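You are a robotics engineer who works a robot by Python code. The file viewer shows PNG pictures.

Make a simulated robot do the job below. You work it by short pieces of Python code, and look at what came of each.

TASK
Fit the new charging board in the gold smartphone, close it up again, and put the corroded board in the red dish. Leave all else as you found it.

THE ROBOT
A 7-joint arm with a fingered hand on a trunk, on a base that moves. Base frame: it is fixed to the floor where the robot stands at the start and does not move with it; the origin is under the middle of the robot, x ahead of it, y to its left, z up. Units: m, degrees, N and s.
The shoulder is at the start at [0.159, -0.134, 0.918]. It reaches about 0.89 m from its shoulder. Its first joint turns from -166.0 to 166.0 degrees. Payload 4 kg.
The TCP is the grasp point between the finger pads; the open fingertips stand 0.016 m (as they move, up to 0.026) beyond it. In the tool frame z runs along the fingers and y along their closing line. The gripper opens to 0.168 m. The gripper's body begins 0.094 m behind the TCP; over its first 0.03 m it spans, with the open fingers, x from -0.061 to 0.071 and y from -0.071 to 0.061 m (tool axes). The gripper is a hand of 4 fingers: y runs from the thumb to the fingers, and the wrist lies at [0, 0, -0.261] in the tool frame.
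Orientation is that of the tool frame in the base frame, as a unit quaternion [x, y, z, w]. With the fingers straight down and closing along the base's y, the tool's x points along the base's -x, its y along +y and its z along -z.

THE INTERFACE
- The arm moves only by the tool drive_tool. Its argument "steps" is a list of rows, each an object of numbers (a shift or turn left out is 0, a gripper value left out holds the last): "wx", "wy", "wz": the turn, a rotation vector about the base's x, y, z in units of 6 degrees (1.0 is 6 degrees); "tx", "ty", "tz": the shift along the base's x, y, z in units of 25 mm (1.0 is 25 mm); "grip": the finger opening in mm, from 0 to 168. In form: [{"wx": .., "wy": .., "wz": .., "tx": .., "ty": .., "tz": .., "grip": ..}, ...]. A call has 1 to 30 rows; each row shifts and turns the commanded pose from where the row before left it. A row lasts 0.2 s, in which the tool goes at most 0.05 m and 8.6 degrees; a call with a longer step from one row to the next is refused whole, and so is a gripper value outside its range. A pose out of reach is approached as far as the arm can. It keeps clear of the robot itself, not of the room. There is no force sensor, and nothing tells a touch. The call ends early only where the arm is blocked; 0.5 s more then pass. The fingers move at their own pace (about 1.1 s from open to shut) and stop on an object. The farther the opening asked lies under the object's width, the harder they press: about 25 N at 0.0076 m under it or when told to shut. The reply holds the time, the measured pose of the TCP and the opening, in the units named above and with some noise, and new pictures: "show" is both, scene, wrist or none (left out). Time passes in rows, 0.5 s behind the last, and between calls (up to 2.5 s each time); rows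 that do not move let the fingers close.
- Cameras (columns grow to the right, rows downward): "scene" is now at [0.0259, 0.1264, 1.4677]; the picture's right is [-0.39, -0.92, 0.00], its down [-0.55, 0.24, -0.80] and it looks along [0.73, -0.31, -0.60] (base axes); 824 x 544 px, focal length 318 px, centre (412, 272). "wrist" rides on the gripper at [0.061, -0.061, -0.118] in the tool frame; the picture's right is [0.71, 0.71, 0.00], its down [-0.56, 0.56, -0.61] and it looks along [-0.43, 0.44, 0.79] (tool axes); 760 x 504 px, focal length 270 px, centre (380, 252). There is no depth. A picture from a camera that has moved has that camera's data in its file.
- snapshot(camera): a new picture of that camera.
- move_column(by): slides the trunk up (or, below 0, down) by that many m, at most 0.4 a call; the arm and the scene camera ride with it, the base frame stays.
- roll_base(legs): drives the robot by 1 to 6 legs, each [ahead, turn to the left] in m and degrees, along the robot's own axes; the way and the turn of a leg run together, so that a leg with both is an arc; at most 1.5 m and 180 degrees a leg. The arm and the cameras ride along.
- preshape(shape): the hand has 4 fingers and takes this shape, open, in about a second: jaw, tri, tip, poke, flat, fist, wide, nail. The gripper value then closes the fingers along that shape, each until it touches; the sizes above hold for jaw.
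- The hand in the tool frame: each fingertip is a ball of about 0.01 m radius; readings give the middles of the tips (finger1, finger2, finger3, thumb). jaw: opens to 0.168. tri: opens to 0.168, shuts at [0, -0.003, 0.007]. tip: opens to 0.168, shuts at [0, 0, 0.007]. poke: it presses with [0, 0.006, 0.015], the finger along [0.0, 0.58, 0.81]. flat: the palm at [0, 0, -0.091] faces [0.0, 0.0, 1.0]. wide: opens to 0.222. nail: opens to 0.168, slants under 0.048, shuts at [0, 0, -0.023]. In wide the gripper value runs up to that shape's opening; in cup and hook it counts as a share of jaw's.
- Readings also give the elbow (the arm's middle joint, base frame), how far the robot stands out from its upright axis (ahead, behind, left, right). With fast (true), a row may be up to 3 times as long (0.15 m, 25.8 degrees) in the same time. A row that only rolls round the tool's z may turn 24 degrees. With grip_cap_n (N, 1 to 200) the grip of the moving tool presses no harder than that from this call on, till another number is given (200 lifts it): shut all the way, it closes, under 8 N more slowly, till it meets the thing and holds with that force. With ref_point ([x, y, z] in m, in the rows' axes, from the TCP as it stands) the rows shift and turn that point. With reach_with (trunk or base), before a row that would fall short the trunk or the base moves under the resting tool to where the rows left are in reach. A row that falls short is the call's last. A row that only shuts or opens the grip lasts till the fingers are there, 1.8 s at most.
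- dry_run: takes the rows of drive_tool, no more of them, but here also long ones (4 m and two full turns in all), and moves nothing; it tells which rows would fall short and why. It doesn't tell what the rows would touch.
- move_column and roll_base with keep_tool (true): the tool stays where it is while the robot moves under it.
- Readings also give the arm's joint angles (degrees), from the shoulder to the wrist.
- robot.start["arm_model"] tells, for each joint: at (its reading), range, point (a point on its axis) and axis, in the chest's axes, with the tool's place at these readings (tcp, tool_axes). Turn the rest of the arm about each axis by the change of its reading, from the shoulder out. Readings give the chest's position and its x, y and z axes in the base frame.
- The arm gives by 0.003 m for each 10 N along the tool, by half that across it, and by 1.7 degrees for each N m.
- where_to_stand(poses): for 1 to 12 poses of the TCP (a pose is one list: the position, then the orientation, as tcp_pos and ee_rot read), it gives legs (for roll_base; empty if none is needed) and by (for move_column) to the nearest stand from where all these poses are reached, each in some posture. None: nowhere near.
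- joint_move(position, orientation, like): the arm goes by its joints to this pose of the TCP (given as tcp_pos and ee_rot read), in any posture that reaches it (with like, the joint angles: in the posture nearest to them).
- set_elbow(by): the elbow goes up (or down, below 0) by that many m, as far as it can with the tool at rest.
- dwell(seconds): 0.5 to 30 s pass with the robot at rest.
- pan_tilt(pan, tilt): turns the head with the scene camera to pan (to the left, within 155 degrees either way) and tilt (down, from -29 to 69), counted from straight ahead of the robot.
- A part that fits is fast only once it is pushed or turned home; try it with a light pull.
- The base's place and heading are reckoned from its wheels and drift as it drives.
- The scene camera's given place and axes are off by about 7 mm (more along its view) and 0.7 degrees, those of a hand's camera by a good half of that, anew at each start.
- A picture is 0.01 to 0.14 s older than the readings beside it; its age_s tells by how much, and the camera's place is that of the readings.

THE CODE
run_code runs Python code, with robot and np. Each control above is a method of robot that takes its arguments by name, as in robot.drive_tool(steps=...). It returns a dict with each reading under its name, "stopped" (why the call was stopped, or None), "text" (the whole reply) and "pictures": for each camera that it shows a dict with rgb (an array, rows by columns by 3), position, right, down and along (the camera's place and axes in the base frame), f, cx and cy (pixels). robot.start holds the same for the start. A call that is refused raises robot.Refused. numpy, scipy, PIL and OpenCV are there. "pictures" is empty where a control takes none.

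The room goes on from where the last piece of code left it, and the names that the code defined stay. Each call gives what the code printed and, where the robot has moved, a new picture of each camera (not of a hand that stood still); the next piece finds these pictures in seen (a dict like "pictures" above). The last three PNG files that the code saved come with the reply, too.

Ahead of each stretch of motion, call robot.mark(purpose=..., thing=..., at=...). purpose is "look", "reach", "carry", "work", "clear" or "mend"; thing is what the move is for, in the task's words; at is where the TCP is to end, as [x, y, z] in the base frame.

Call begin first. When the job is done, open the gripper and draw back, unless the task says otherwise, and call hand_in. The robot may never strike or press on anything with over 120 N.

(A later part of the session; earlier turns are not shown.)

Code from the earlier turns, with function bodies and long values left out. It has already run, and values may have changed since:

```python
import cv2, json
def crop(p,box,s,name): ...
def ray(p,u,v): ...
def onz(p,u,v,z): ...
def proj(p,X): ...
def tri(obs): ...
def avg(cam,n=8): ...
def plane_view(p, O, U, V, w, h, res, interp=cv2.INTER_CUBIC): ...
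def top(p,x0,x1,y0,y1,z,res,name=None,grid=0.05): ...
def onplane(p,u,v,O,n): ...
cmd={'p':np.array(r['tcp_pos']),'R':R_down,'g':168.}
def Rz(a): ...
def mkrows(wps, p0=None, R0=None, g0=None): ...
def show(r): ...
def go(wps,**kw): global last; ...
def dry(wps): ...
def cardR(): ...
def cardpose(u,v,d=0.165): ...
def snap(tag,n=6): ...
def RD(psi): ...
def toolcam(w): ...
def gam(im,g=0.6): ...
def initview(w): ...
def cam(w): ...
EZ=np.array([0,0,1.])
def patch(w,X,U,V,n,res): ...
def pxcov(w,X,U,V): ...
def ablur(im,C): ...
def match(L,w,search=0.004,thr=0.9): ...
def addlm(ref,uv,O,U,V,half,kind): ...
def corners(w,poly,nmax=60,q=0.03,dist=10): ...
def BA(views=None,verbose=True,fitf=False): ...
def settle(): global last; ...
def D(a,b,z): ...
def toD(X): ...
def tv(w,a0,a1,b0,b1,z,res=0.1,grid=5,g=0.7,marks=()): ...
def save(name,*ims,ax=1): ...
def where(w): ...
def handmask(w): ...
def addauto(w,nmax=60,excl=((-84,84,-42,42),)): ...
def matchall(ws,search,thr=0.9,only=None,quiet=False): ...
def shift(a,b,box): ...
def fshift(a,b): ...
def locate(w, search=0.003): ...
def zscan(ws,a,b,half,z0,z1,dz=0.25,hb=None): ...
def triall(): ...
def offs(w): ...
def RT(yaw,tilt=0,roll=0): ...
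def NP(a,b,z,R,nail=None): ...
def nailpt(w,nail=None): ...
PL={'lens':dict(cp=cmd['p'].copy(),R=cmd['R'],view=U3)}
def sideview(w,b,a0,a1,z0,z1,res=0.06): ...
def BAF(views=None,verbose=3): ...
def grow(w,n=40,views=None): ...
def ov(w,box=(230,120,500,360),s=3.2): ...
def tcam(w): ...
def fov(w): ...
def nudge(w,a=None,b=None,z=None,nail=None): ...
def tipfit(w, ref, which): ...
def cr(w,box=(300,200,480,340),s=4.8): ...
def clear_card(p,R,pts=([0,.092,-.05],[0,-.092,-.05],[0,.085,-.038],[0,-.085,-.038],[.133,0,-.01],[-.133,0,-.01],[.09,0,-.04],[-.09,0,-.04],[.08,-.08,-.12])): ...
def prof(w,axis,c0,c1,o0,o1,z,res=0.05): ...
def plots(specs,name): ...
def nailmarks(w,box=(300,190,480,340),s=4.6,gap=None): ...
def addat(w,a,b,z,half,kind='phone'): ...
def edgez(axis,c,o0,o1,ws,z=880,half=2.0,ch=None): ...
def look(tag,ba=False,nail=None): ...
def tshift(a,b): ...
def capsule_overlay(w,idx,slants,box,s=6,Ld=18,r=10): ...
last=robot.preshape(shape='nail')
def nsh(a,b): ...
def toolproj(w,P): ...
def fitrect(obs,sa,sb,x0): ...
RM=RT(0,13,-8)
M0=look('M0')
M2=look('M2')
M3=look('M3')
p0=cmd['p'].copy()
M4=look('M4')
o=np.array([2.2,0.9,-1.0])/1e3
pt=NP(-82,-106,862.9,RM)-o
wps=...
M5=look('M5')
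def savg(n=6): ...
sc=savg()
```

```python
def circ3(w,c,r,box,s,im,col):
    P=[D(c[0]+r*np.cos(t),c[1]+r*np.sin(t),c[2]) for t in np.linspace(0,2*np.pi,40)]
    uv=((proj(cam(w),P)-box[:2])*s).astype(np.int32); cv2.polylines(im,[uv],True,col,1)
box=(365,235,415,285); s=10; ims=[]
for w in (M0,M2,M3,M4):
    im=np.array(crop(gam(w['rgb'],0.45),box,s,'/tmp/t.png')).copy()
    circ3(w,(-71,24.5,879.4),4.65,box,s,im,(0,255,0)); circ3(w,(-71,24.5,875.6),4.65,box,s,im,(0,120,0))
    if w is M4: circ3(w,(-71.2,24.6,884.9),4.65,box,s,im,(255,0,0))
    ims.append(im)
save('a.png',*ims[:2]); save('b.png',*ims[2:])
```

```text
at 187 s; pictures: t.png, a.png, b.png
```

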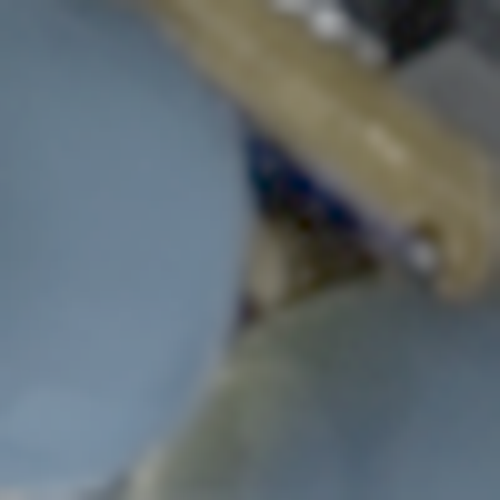

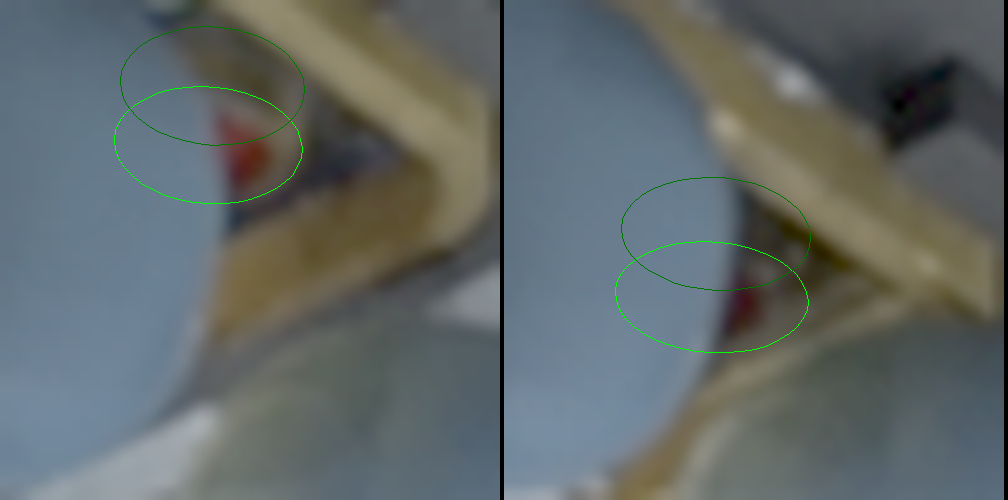

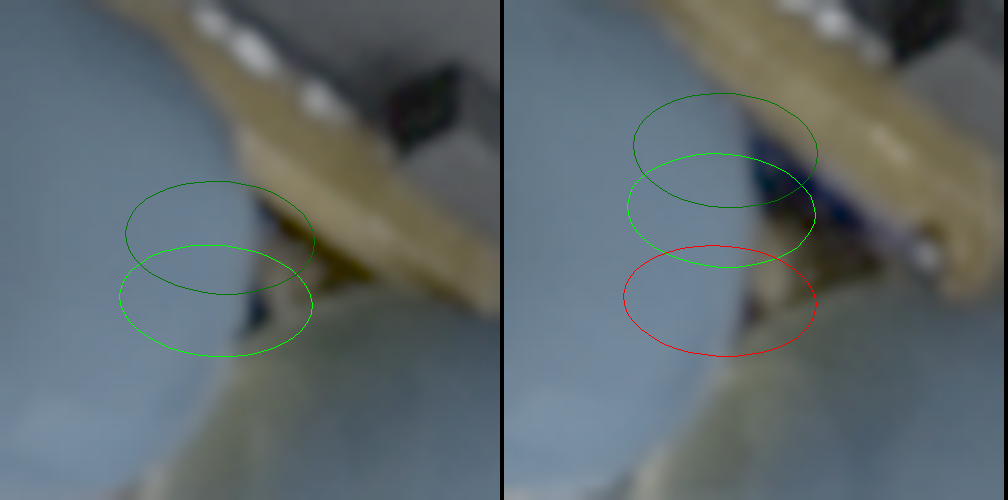

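```python
RM=RT(0,13,-4)
o=np.array([2.3,1.2,-1.8])/1e3
pt=NP(-66,18,897,RM)-o
robot.mark(purpose='mend',thing='vibration motor',at=list(NP(-69,24.5,877.8,RM)))
wps=[dict(p=cmd['p']+EZ*0.012,n=1,g=7),dict(p=NP(-80,-100,892,RM)-o,R=RM,step=0.02),dict(p=NP(-74,-60,899,RM)-o,step=0.03),dict(p=pt,step=0.03)]
r=go(wps)
M6=look('M6'); print(last['opening'],last['fingertips'])
save('a.png',cr(M6,(350,190,440,280),8))
save('b.png',tv(M6,-85,-55,10,40,879.4,res=0.05))
```

```text
t 189.3 stopped None tcp [0.5033, -0.019, 0.886] err mm [ 3.6  0.3 -1.3] rot err [-0.13  0.06  0.13] open 0.0067 tips [-0.0002, 0.0129, -0.0228] [0.0002, -0.0129, -0.0233] q [127.4, -129.2, 65.8, 16.1, -61.3, 82.4, -41.8]
M6 n 75 86 sd [0.07 0.06 0.1 ] nail [-65.89  17.86 897.12] p-cmd [ 2.43  1.06 -1.69] R-cmd [-0.19  0.04  0.16]
0.0067 [[0.1239, -0.0005, -0.0127], [-0.0002, 0.0129, -0.0228], [-0.1237, 0.0006, -0.0133], [0.0002, -0.0129, -0.0233]]
at 189 s; pictures: scene, wrist, t.png, a.png, b.png
```

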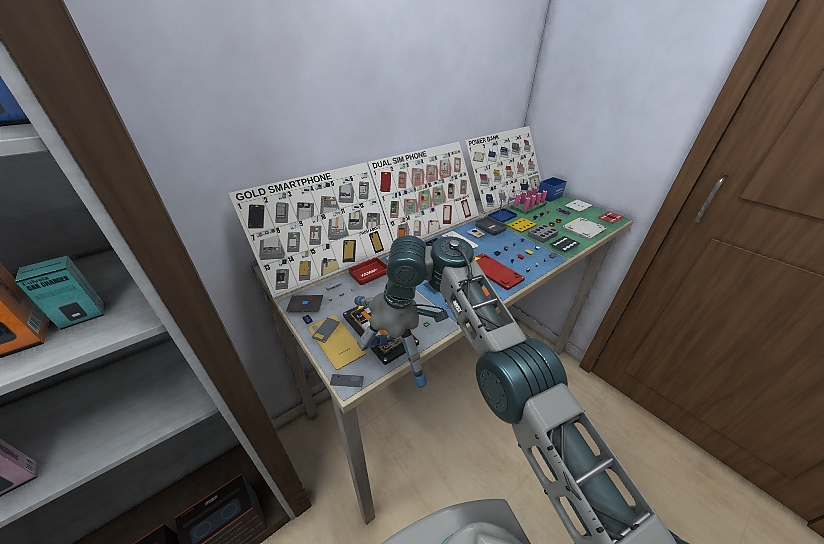

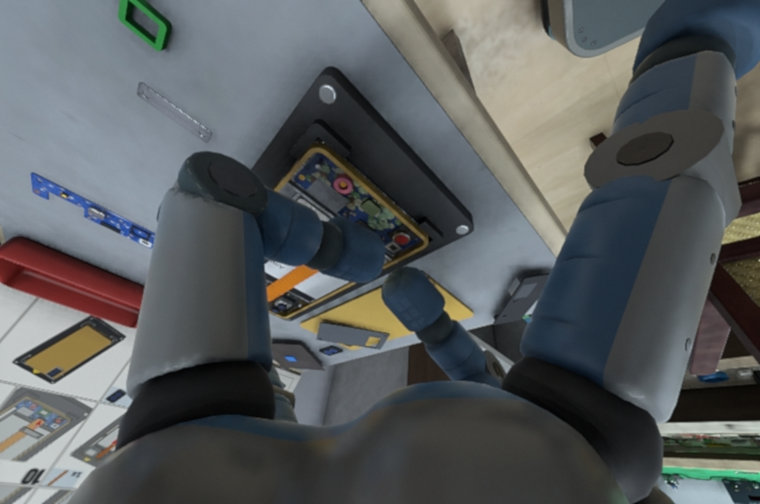

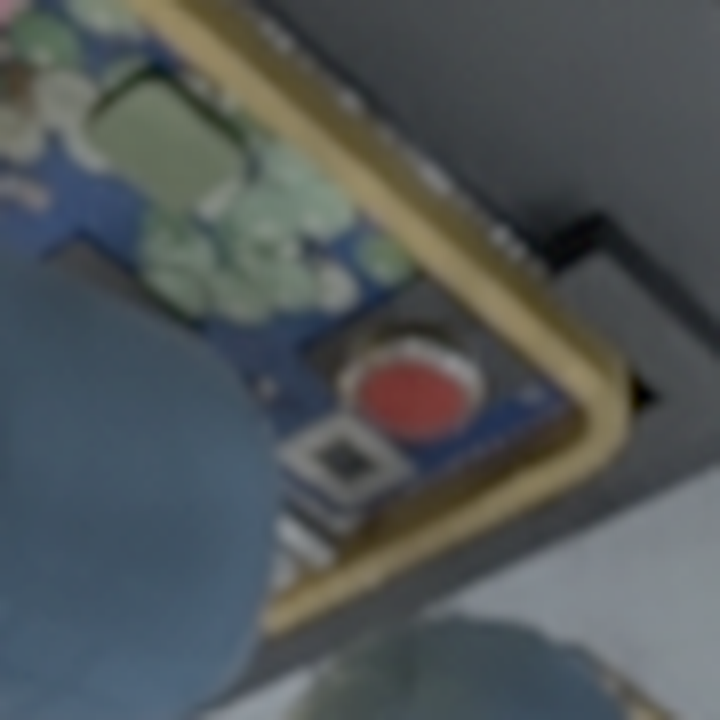

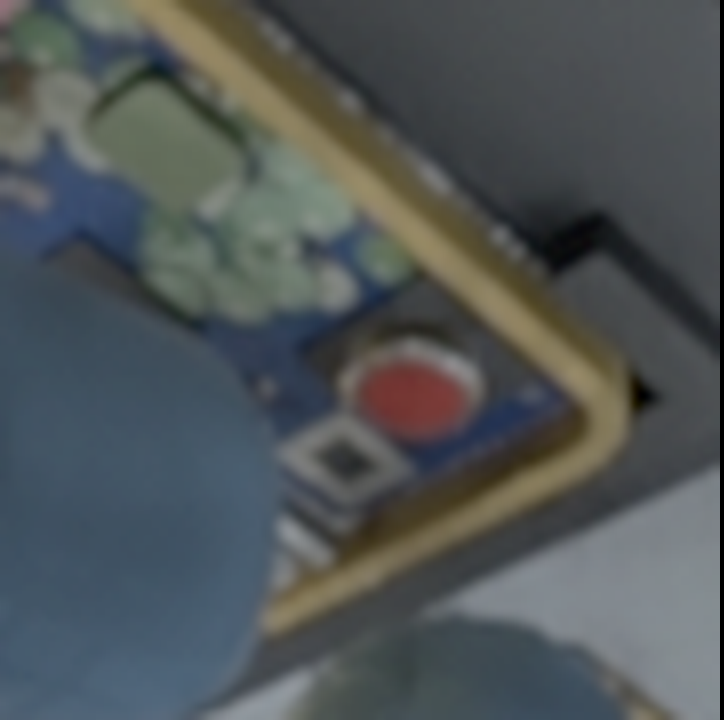

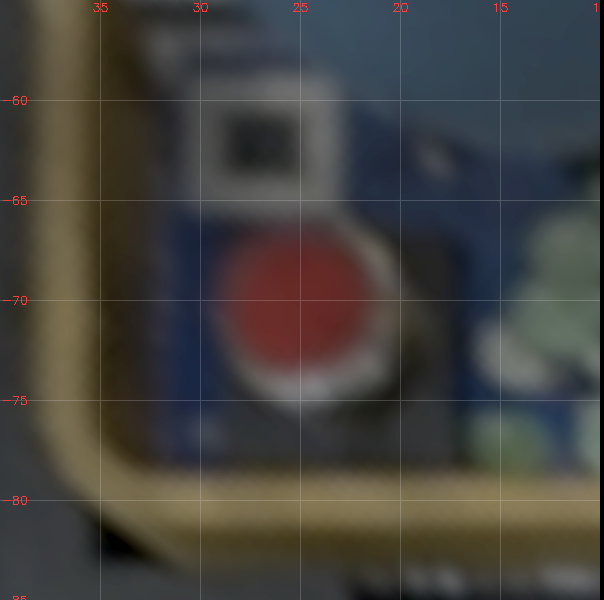

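```python
pt=nudge(M6,-69.0,24.8,877.3)
r=go([dict(p=pt+EZ*0.008,step=0.01),dict(p=pt+EZ*0.003,n=1),dict(p=pt,step=0.002)])
M7=look('M7'); print(last['opening'],last['fingertips']); print(nsh(M6,M7))
save('a.png',nailmarks(M7,(355,225,425,295),8))
```

```text
t 190.5 stopped None tcp [0.4975, -0.0108, 0.8664] err mm [ 2.6  2.6 -1.1] rot err [-0.14  0.05  0.24] open 0.007 tips [0.0003, 0.0127, -0.0246] [0.0002, -0.0129, -0.0233] q [131.1, -132.8, 70.2, 11.6, -62.8, 82.3, -40.5]
M7 n 30 43 sd [0.13 0.09 0.14] nail [-68.86  25.18 878.18] p-cmd [ 2.47  1.49 -0.8 ] R-cmd [-0.06  0.01  0.17]
0.007 [[0.1239, -0.0005, -0.0127], [0.0003, 0.0127, -0.0246], [-0.1237, 0.0006, -0.0133], [0.0002, -0.0129, -0.0233]]
((array([0., 0.]), 0.99), (array([0.15, 0.22]), 0.95))
at 190 s; pictures: scene, wrist, t.png, a.png
```

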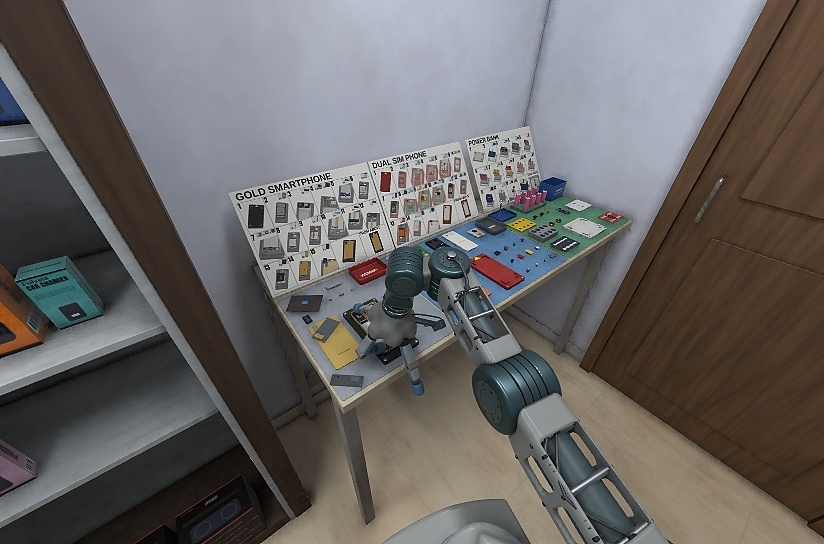

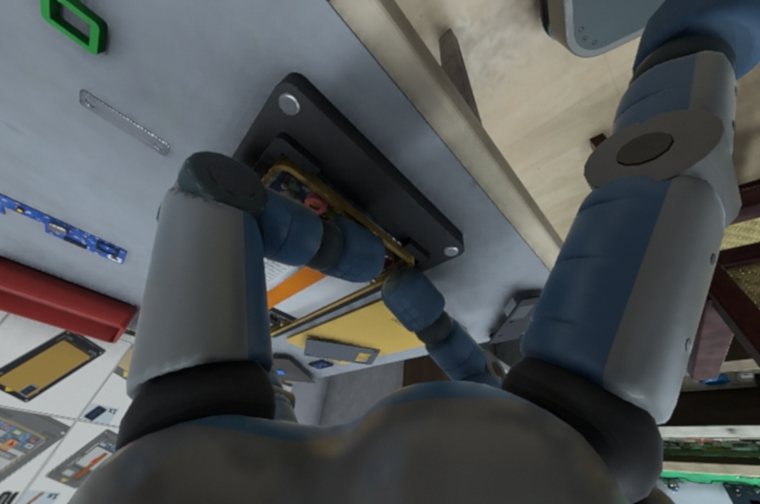

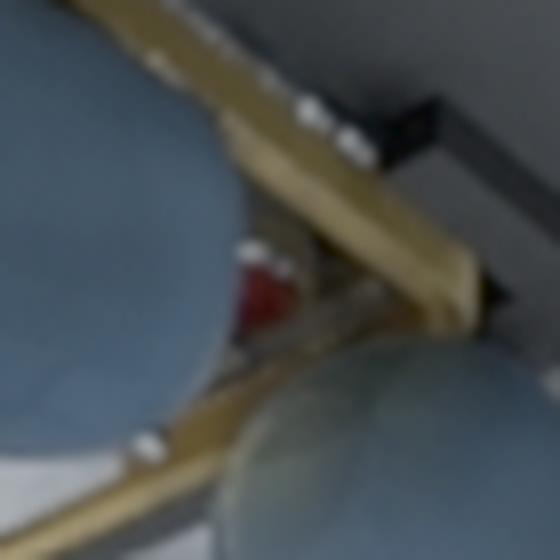

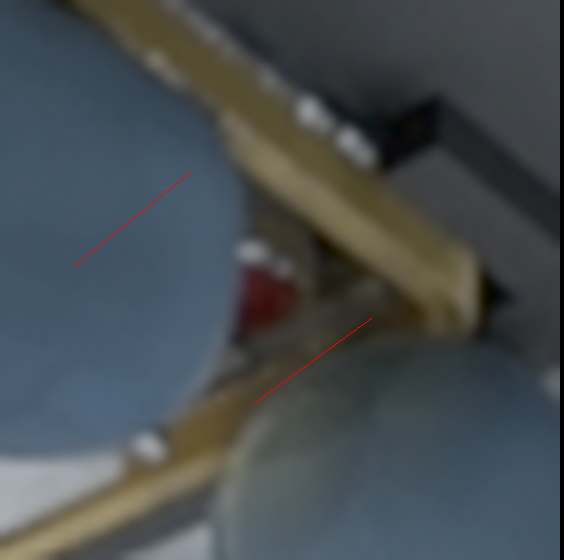

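```python
p1=nudge(M7,-69.3,24.5,877.0); p2=nudge(M7,-69.8,19.0,876.2)
r=go([dict(p=p1,n=1),dict(p=p2,n=3)])
M8=look('M8'); print(last['opening'],last['fingertips']); print(nsh(M6,M8))
box=(355,225,425,295); im=nailmarks(M8,box,8); circ3(M8,(-70.2,21.9,879.4),4.65,box,8,im,(0,255,0))
save('a.png',im)
```

```text
t 191.5 stopped None tcp [0.4977, -0.0158, 0.8657] err mm [2.1 3.9 0.2] rot err [-0.13 -0.06  0.24] open 0.0075 tips [0.0003, 0.0127, -0.0246] [0.0002, -0.0131, -0.0241] q [131.4, -132.3, 70.4, 11.4, -63.1, 82.1, -40.8]
M8 n 34 44 sd [0.13 0.08 0.15] nail [-69.35  20.7  876.5 ] p-cmd [ 2.49  3.27 -0.5 ] R-cmd [-0.01 -0.08  0.2 ]
0.0075 [[0.1239, -0.0005, -0.0127], [0.0003, 0.0127, -0.0246], [-0.1237, 0.0006, -0.0133], [0.0002, -0.0131, -0.0241]]
((array([0.51, 1.27]), 0.97), (array([0.37, 0.89]), 0.97))
at 192 s; pictures: scene, wrist, t.png, a.png
```

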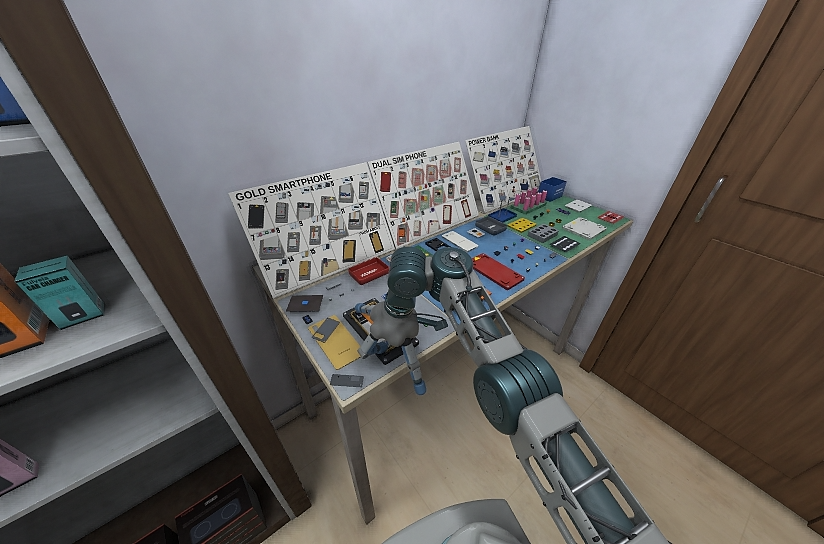

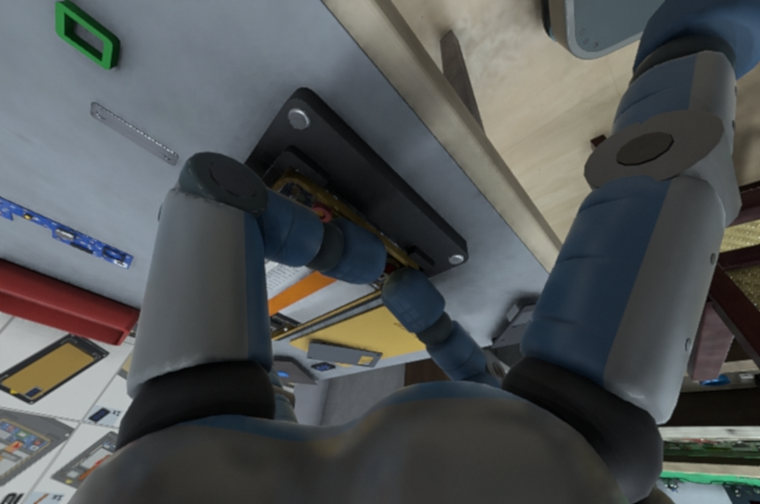

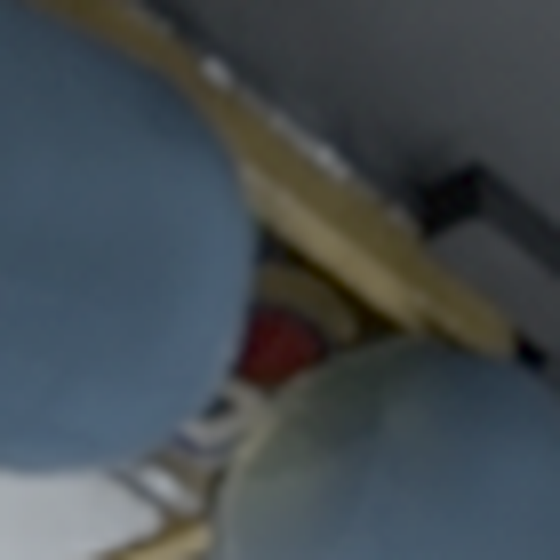

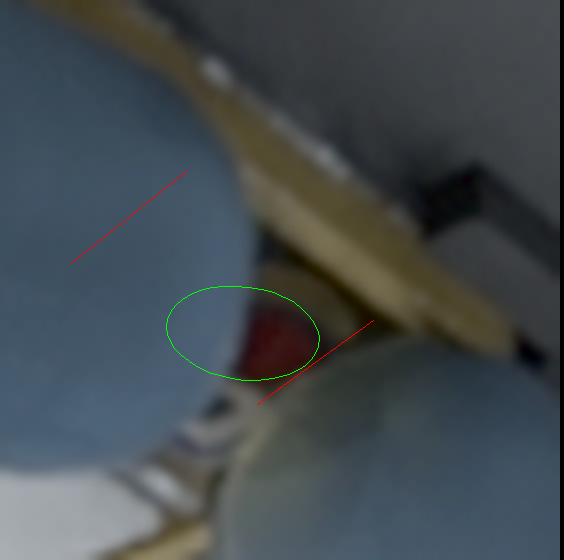

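```python
r=go([dict(g=0,n=1),dict(n=2)],grip_cap_n=1.5)
M9=look('M9'); print(last['opening'],last['fingertips'])
im=cr(M9,box,7).copy(); n=nailpt(M9); circ3(M9,(-70.2,n[1],879.4),4.65,box,7,im,(0,255,0)); circ3(M9,(-70.2,n[1],875.6),4.65,box,7,im,(0,120,0))
save('a.png',np.array(crop(gam(M9['rgb'],0.5),box,7,'/tmp/t.png')),im)
```

```text
t 193.0 stopped None tcp [0.4976, -0.016, 0.8652] err mm [ 2.   3.7 -0.3] rot err [-0.14  0.05  0.24] open 0.0051 tips [0.0003, 0.0127, -0.0246] [0.0004, -0.0097, -0.0238] q [131.3, -132.3, 70.4, 11.4, -63.1, 82.1, -40.8]
M9 n 32 43 sd [0.14 0.11 0.16] nail [-69.78  20.34 876.19] p-cmd [ 2.15  2.81 -0.81] R-cmd [-0.    0.01  0.15]
0.0051 [[0.1179, -0.0003, -0.0083], [0.0003, 0.0127, -0.0246], [-0.1203, -0.0003, -0.0092], [0.0004, -0.0097, -0.0238]]
at 194 s; pictures: scene, wrist, t.png, a.png
```

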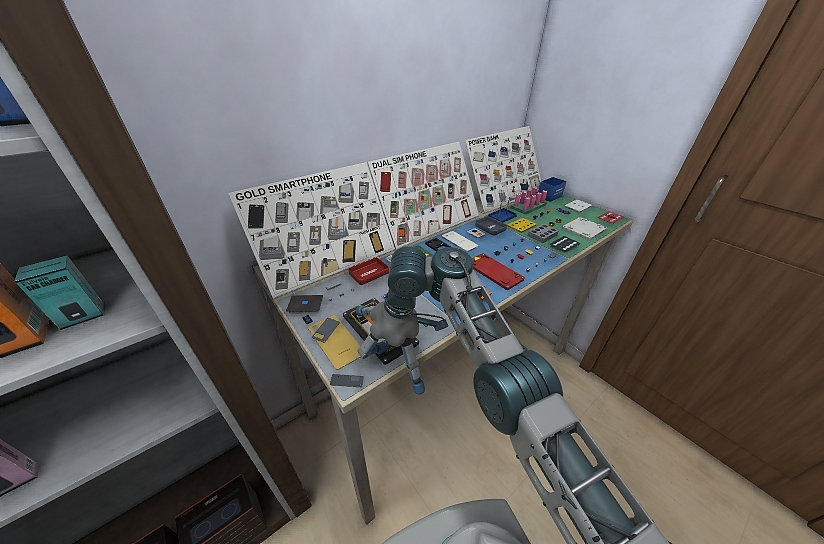

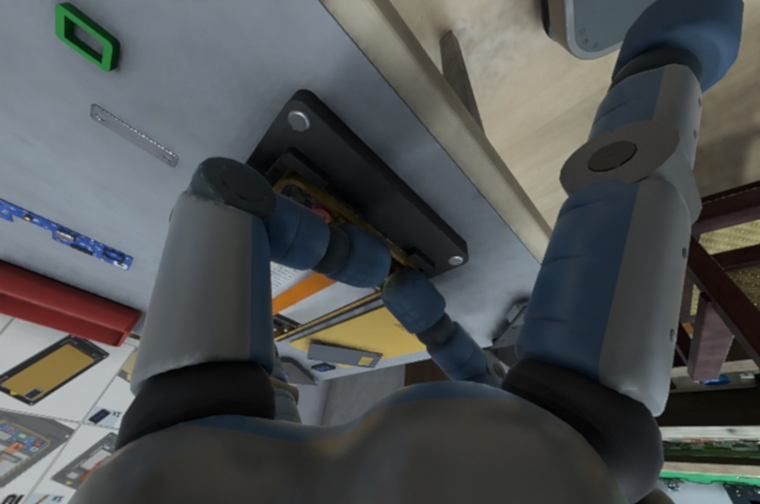

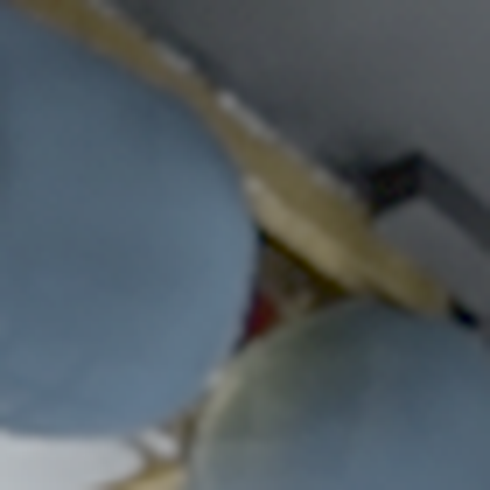

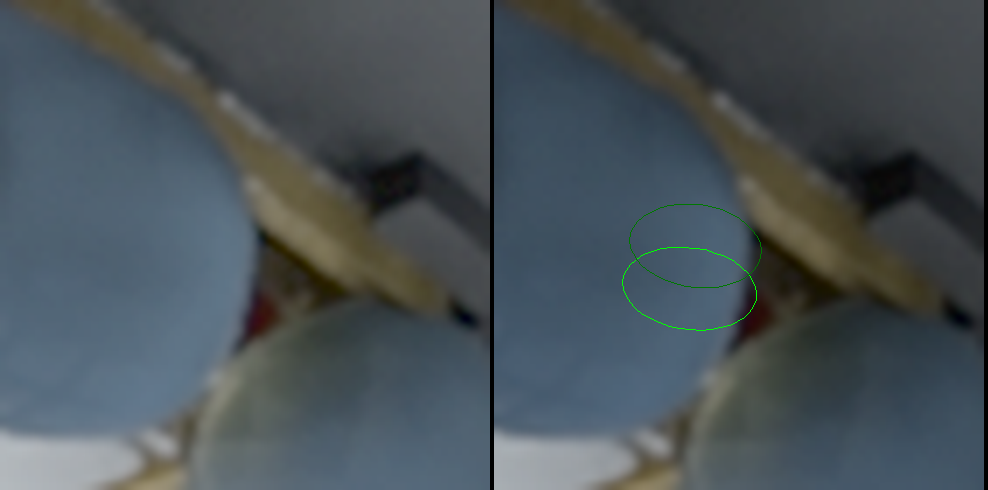

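```python
ims=[]
for w,bx in ((M0,(370,235,410,275)),(M6,(382,220,422,260)),(M2,(370,245,410,285)),(M7,(370,245,410,285)),(M8,(370,245,410,285)),(M9,(370,245,410,285))):
    im=np.array(crop(gam(w['rgb'],0.5),bx,11,'/tmp/t.png')).copy()
    circ3(w,(-71,24.5,879.4),3.3,bx,11,im,(0,255,0)); circ3(w,(-71,24.5,880.7),3.3,bx,11,im,(255,255,0))
    cv2.putText(im,w['tag'],(5,20),0,0.6,(255,255,255),2); ims.append(im)
save('a.png',*ims[:3]); save('b.png',*ims[3:])
```

```text
at 194 s; pictures: t.png, a.png, b.png
```

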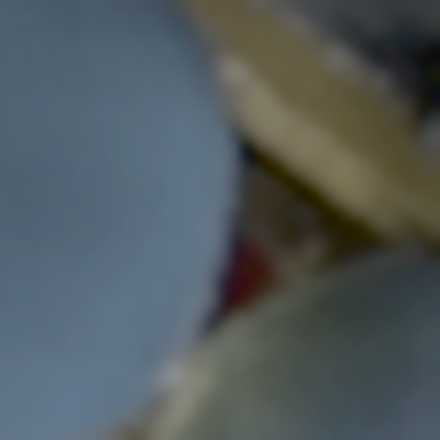

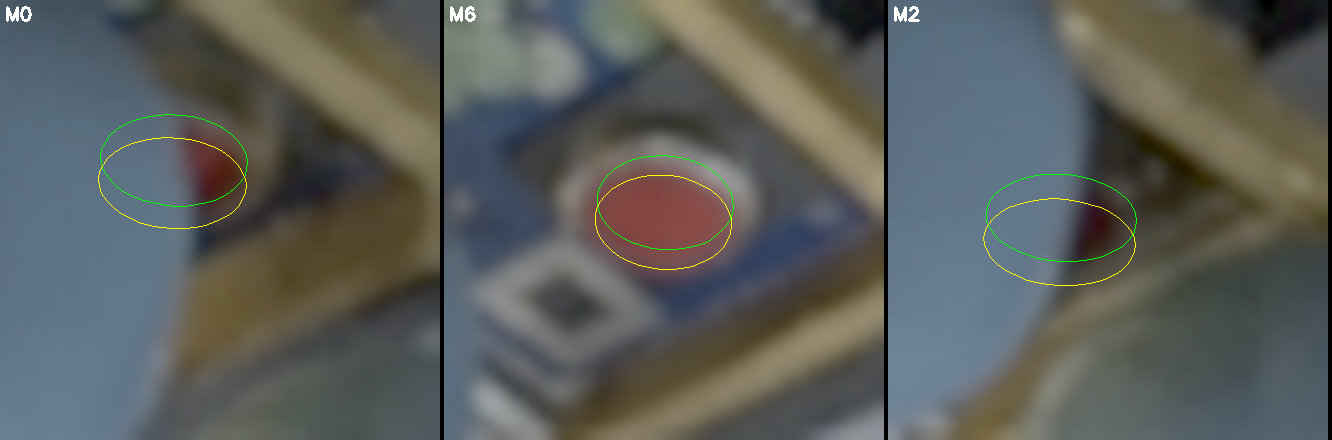

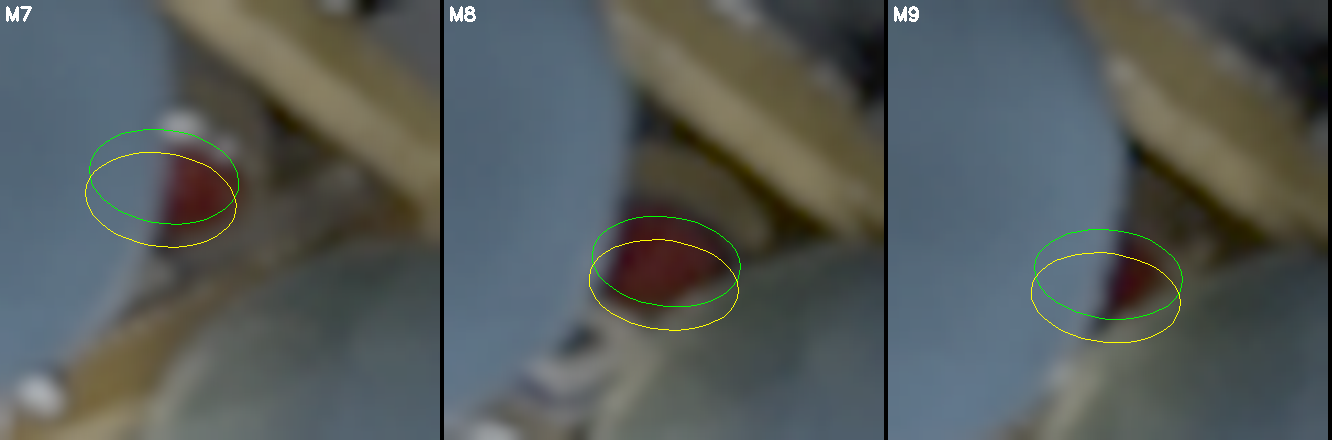

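```python
o=np.array([2.45,1.4,-0.9])/1e3
pt=NP(-69.4,24.6,877.2,RM)-o
r=go([dict(p=NP(-69.4,22,878.3,RM)-o,g=6,n=1),dict(p=NP(-69.4,25.2,878.3,RM)-o,n=1),dict(p=pt,n=1),dict(n=1)])
M10=look('M10'); print(last['opening'],last['fingertips']); print(nsh(M6,M10))
def motv(ws,zs=(879.4,880.7)):
    ims=[]; bx=(370,245,410,285)
    for w in ws:
        im=np.array(crop(gam(w['rgb'],0.5),bx,11,'/tmp/t.png')).copy()
        for z,col in zip(zs,((0,255,0),(255,255,0),(255,0,0))): circ3(w,(-71,24.5,z),3.3,bx,11,im,col)
        cv2.putText(im,w['tag'],(5,20),0,0.6,(255,255,255),2); ims.append(im)
    save('a.png',*ims)
motv([M2,M10])
```

```text
t 195.0 stopped None tcp [0.4962, -0.0127, 0.8658] err mm [ 1.6  1.3 -0.8] rot err [-0.13  0.06  0.13] open 0.0058 tips [0.0002, 0.0113, -0.0242] [0.0, -0.0127, -0.0216] q [129.3, -131.0, 70.2, 11.1, -65.9, 82.5, -37.2]
M10 n 31 46 sd [0.12 0.08 0.14] nail [-69.5   24.05 876.65] p-cmd [ 2.49  0.85 -1.45] R-cmd [0.   0.02 0.12]
0.0058 [[0.124, 0.0005, -0.0132], [0.0002, 0.0113, -0.0242], [-0.1239, 0.0004, -0.0128], [0.0, -0.0127, -0.0216]]
((array([1.14, 0.7 ]), 0.97), (array([-0.51,  0.57]), 0.97))
at 195 s; pictures: scene, wrist, t.png, a.png
```

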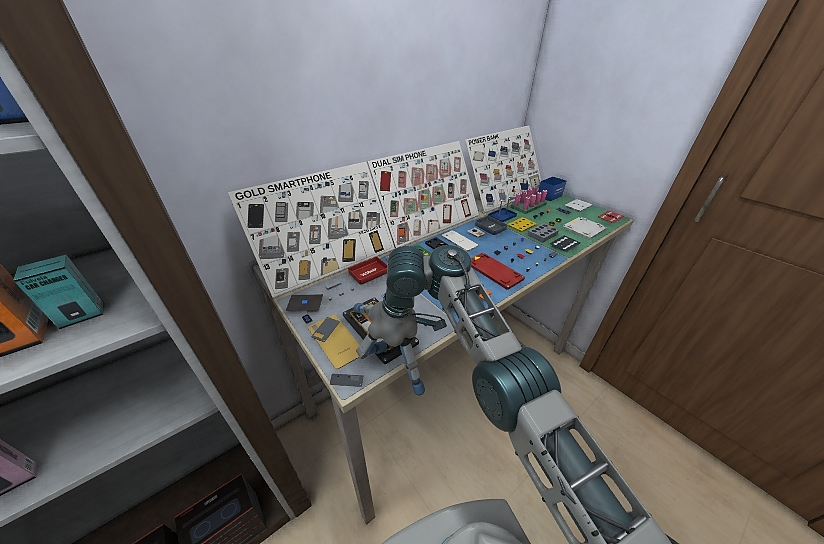

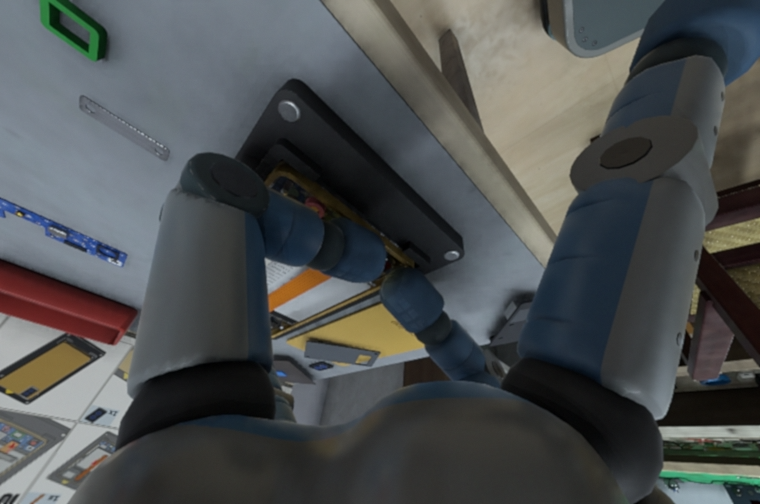

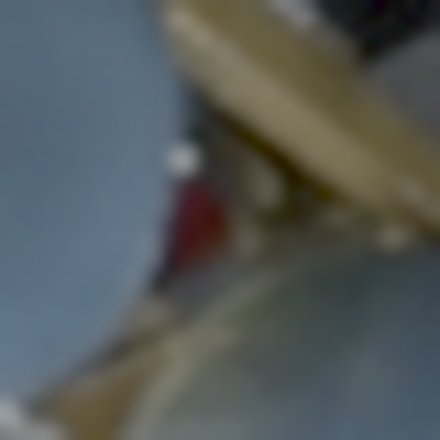

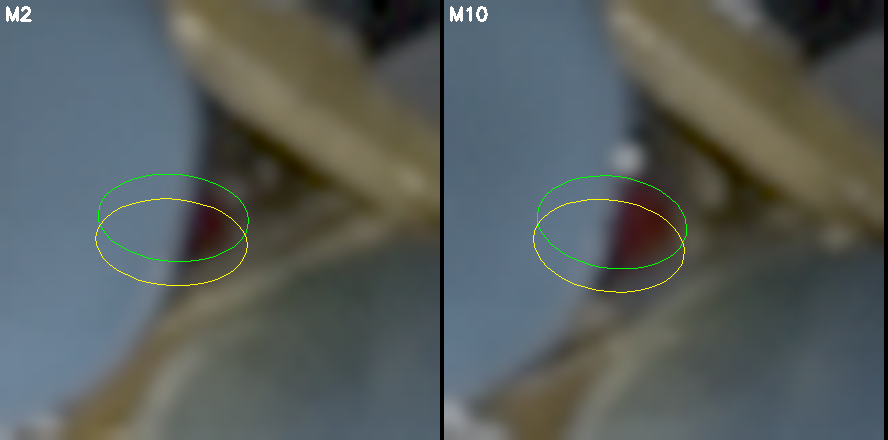

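```python
r=go([dict(g=0,n=1),dict(n=3)],grip_cap_n=1.5)
M11=look('M11'); print(last['opening'],last['fingertips'])
p0=cmd['p'].copy()
r=go([dict(p=p0+EZ*0.0045,step=0.0015)])
M12=look('M12'); print(last['opening'],last['fingertips']); print(nsh(M11,M12))
dz=nailpt(M12)[2]-nailpt(M11)[2]
motv([M10,M11,M12],(879.4,880.7,879.4+dz))
```

```text
t 196.1 stopped None tcp [0.4958, -0.0147, 0.8645] err mm [ 1.2 -0.7 -2.1] rot err [-0.13  0.06  0.13] open 0.0009 tips [0.0008, 0.0091, -0.0249] [-0.0009, -0.01, -0.0229] q [129.3, -131.0, 70.3, 11.0, -65.9, 82.5, -37.3]
M11 n 31 45 sd [0.13 0.1  0.14] nail [-69.72  23.24 876.47] p-cmd [ 2.47 -0.   -1.63] R-cmd [-0.05  0.05  0.12]
0.0009 [[0.1209, 0.0008, -0.0101], [0.0008, 0.0091, -0.0249], [-0.1211, -0.0003, -0.0106], [-0.0009, -0.01, -0.0229]]
t 197.1 stopped None tcp [0.4971, -0.0143, 0.8672] err mm [ 2.5 -0.3 -3.9] rot err [-0.14  0.05  0.24] open 0.0005 tips [0.0001, 0.0097, -0.0242] [-0.0009, -0.01, -0.0229] q [129.2, -130.9, 69.5, 11.8, -66.1, 82.5, -37.2]
M12 n 33 45 sd [0.14 0.1  0.15] nail [-70.41  23.34 879.68] p-cmd [ 1.77 -0.07 -2.92] R-cmd [-0.01  0.07  0.19]
0.0005 [[0.121, 0.0, -0.0092], [0.0001, 0.0097, -0.0242], [-0.1211, -0.0003, -0.0106], [-0.0009, -0.01, -0.0229]]
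((array([-0.22, -0.51]), 0.98), (array([-0.13, -1.11]), 0.98))
at 197 s; pictures: scene, wrist, t.png, a.png
```

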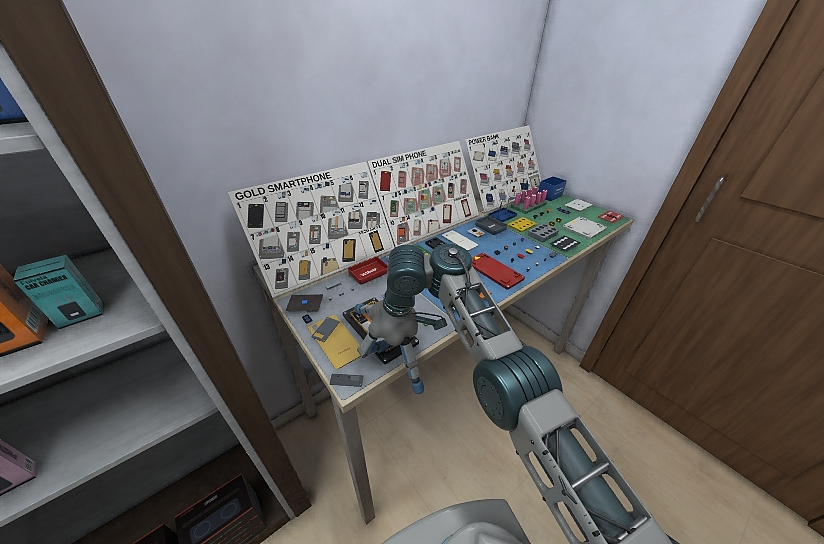

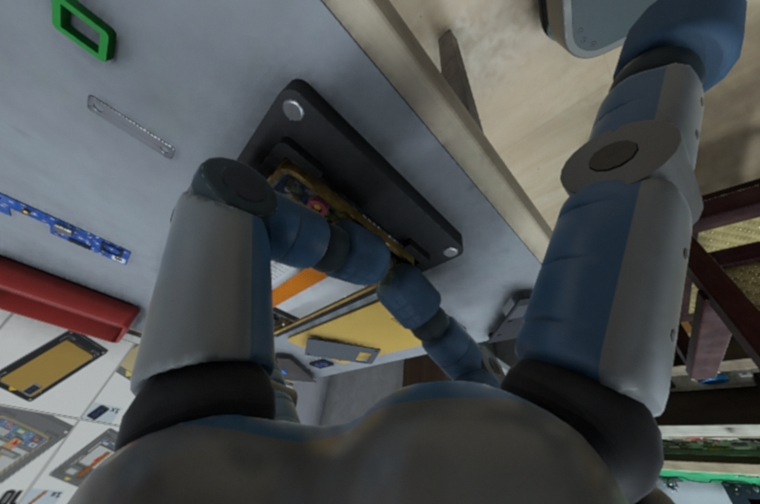

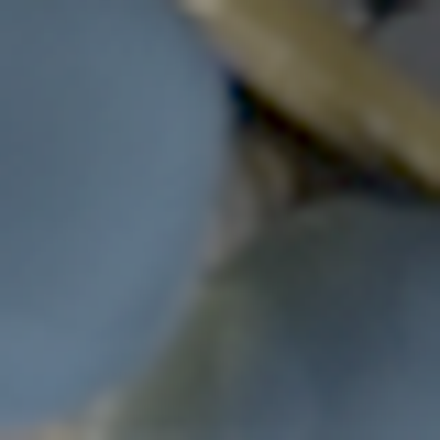

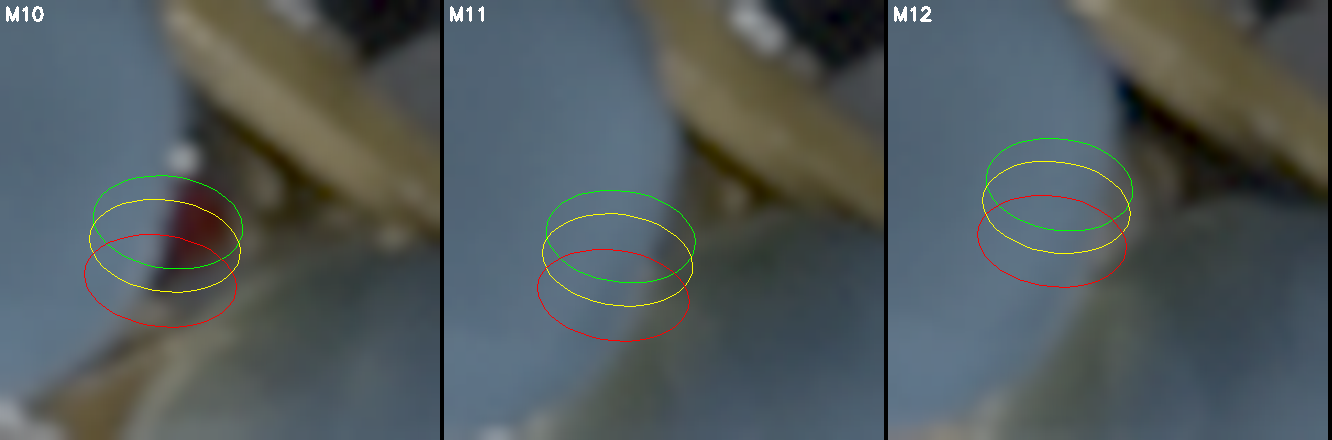

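```python
pt=NP(-69.6,24.7,877.4,RM)-np.array([2.45,0.7,-1.2])/1e3
r=go([dict(g=6.5,n=1),dict(n=1)])
M13=look('M13'); print(last['opening'],last['fingertips'])
motv([M7,M10,M13])
```

```text
t 198.4 stopped None tcp [0.497, -0.0138, 0.8674] err mm [ 2.4  0.2 -3.7] rot err [-0.03  0.07  0.25] open 0.0068 tips [0.0, 0.014, -0.0231] [0.0003, -0.0125, -0.0239] q [129.3, -131.0, 69.5, 11.7, -66.0, 82.6, -37.2]
M13 n 33 47 sd [0.13 0.1  0.15] nail [-70.25  24.02 879.77] p-cmd [ 1.76  0.62 -2.83] R-cmd [-0.05  0.03  0.16]
0.0068 [[0.1225, 0.0002, -0.0117], [0.0, 0.014, -0.0231], [-0.1238, 0.0005, -0.0114], [0.0003, -0.0125, -0.0239]]
at 198 s; pictures: scene, wrist, t.png, a.png
```

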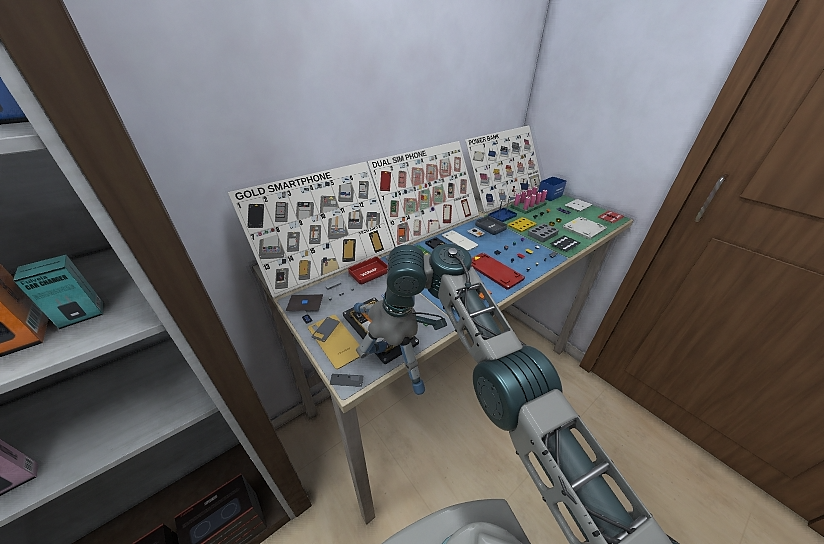

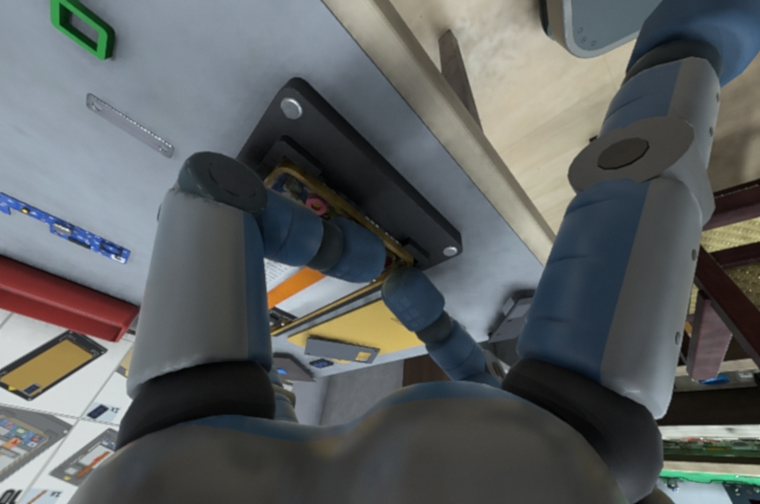

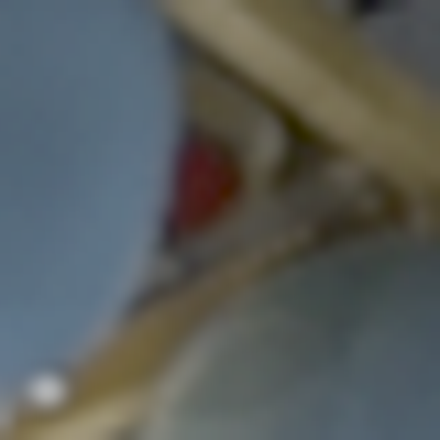

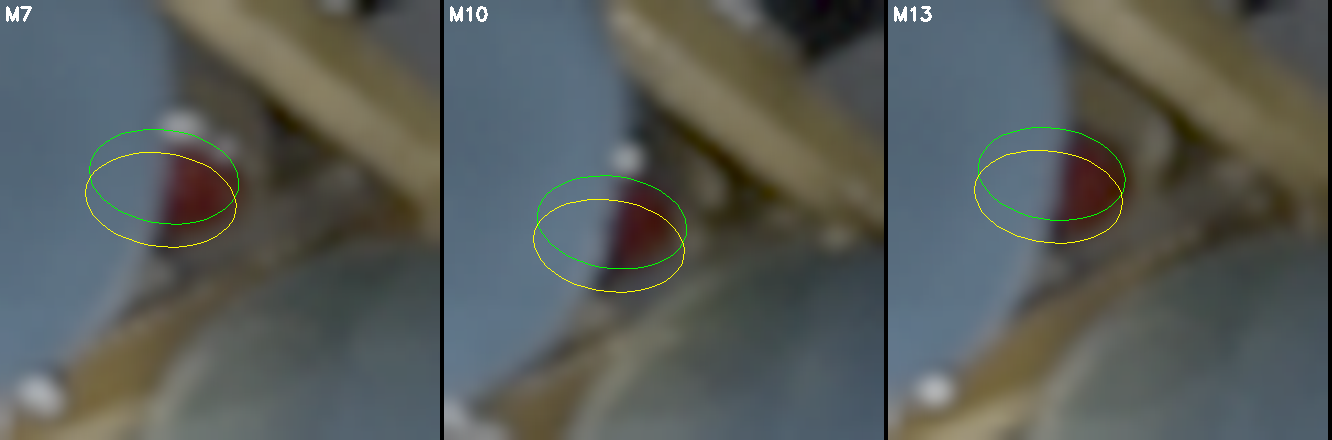

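```python
pt=NP(-69.8,24.5,877.7,RM)-np.array([2.3,0.6,-1.3])/1e3
r=go([dict(p=pt,n=2)])
M14=look('M14'); print(last['opening'],last['fingertips']); print(nsh(M13,M14))
motv([M13,M14])
```

```text
t 199.1 stopped None tcp [0.4971, -0.0131, 0.8665] err mm [ 2.7  0.3 -1. ] rot err [-0.   -0.16  0.24] open 0.0073 tips [0.0, 0.0123, -0.0246] [0.0003, -0.0125, -0.0239] q [129.4, -131.2, 70.2, 11.1, -66.1, 82.5, -37.1]
M14 n 31 46 sd [0.14 0.12 0.15] nail [-69.9   24.33 877.44] p-cmd [ 2.24  0.41 -1.56] R-cmd [-0.01 -0.02  0.18]
0.0073 [[0.1239, 0.0002, -0.0127], [0.0, 0.0123, -0.0246], [-0.1238, 0.0005, -0.0114], [0.0003, -0.0125, -0.0239]]
((array([-0.16,  0.22]), 0.99), (array([-0.11,  0.96]), 0.98))
at 199 s; pictures: scene, wrist, t.png, a.png
```

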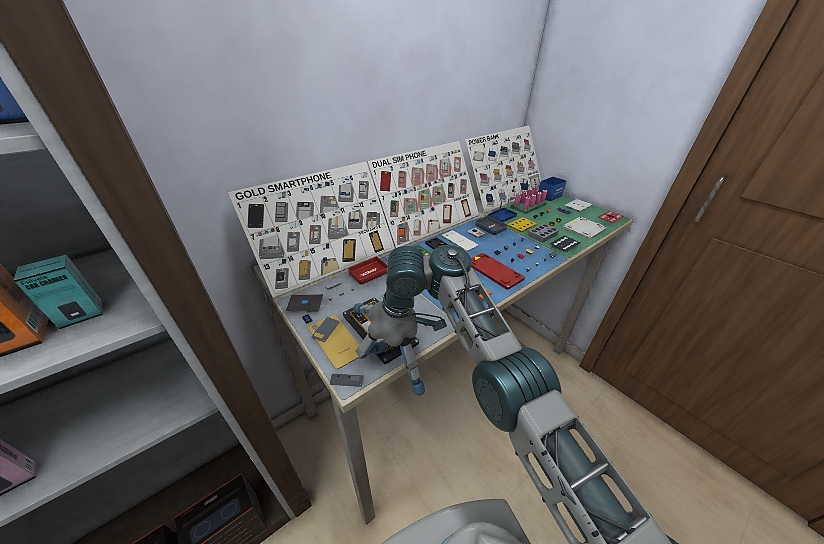

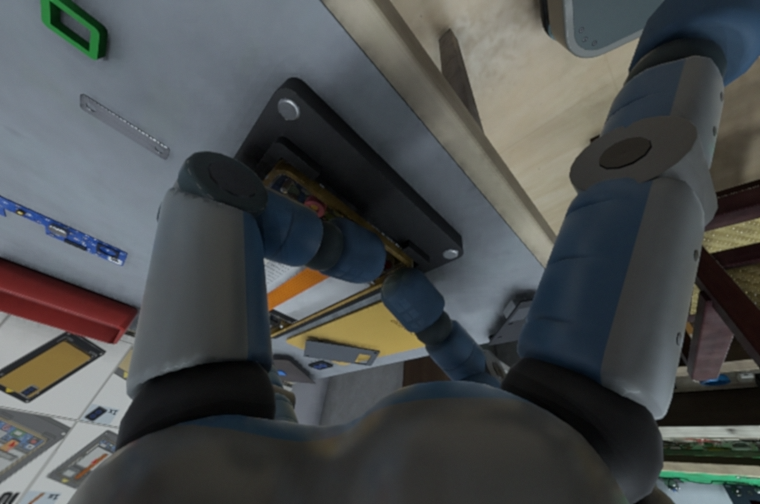

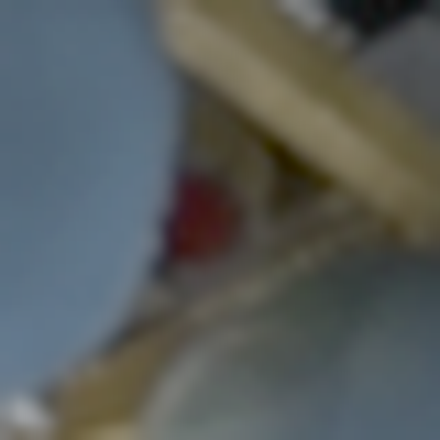

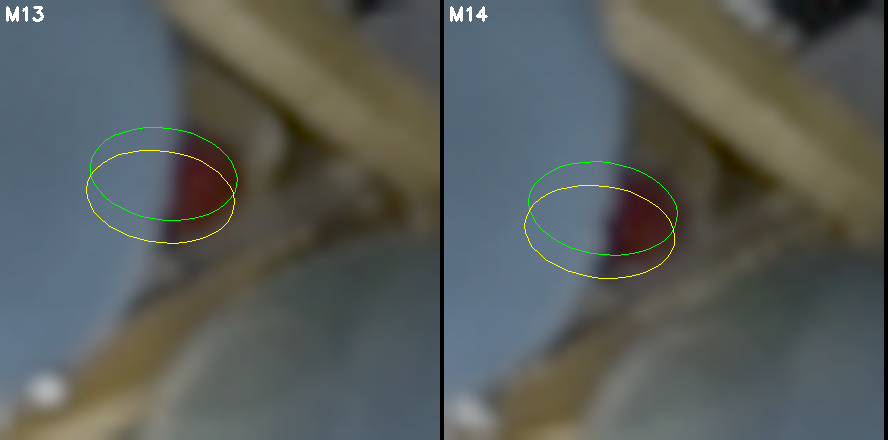

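```python
r=go([dict(g=0,n=1),dict(n=2)],grip_cap_n=1.5)
M15=look('M15'); print(last['opening'],last['fingertips'])
p0=cmd['p'].copy()
r=go([dict(p=p0+EZ*0.0085,step=0.003)])
M16=look('M16'); print(last['opening'],last['fingertips']); print(nsh(M15,M16))
dz=nailpt(M16)[2]-nailpt(M15)[2]
motv([M15,M16],(879.4,880.7,880.1+dz))
```

```text
t 200.3 stopped None tcp [0.4966, -0.0146, 0.8654] err mm [ 2.2 -1.2 -2.1] rot err [-0.   -0.04  0.14] open 0.0 tips [0.0, 0.0086, -0.0242] [-0.0003, -0.0085, -0.0223] q [129.4, -131.0, 70.1, 11.2, -66.1, 82.5, -37.2]
M15 n 32 46 sd [0.14 0.12 0.15] nail [-70.47  22.69 877.32] p-cmd [ 2.1  -1.32 -1.68] R-cmd [-0.04  0.06  0.11]
0.0 [[0.121, -0.0004, -0.0102], [0.0, 0.0086, -0.0242], [-0.1207, 0.0, -0.0106], [-0.0003, -0.0085, -0.0223]]
t 201.3 stopped None tcp [0.4973, -0.012, 0.8736] err mm [ 2.9  1.4 -2.4] rot err [-0.03  0.07  0.25] open 0.0 tips [0.0, 0.0086, -0.0242] [-0.0003, -0.0085, -0.0223] q [128.5, -130.5, 68.5, 12.8, -65.9, 82.6, -37.0]
M16 n 37 52 sd [0.11 0.06 0.15] nail [-69.85  25.12 884.7 ] p-cmd [ 2.09  1.19 -2.81] R-cmd [-0.04  0.02  0.19]
0.0 [[0.121, -0.0004, -0.0102], [0.0, 0.0086, -0.0242], [-0.1207, 0.0, -0.0106], [-0.0003, -0.0085, -0.0223]]
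((array([0.08, 0.71]), 0.98), (array([-0.75, -0.26]), 0.97))
at 201 s; pictures: scene, wrist, t.png, a.png
```

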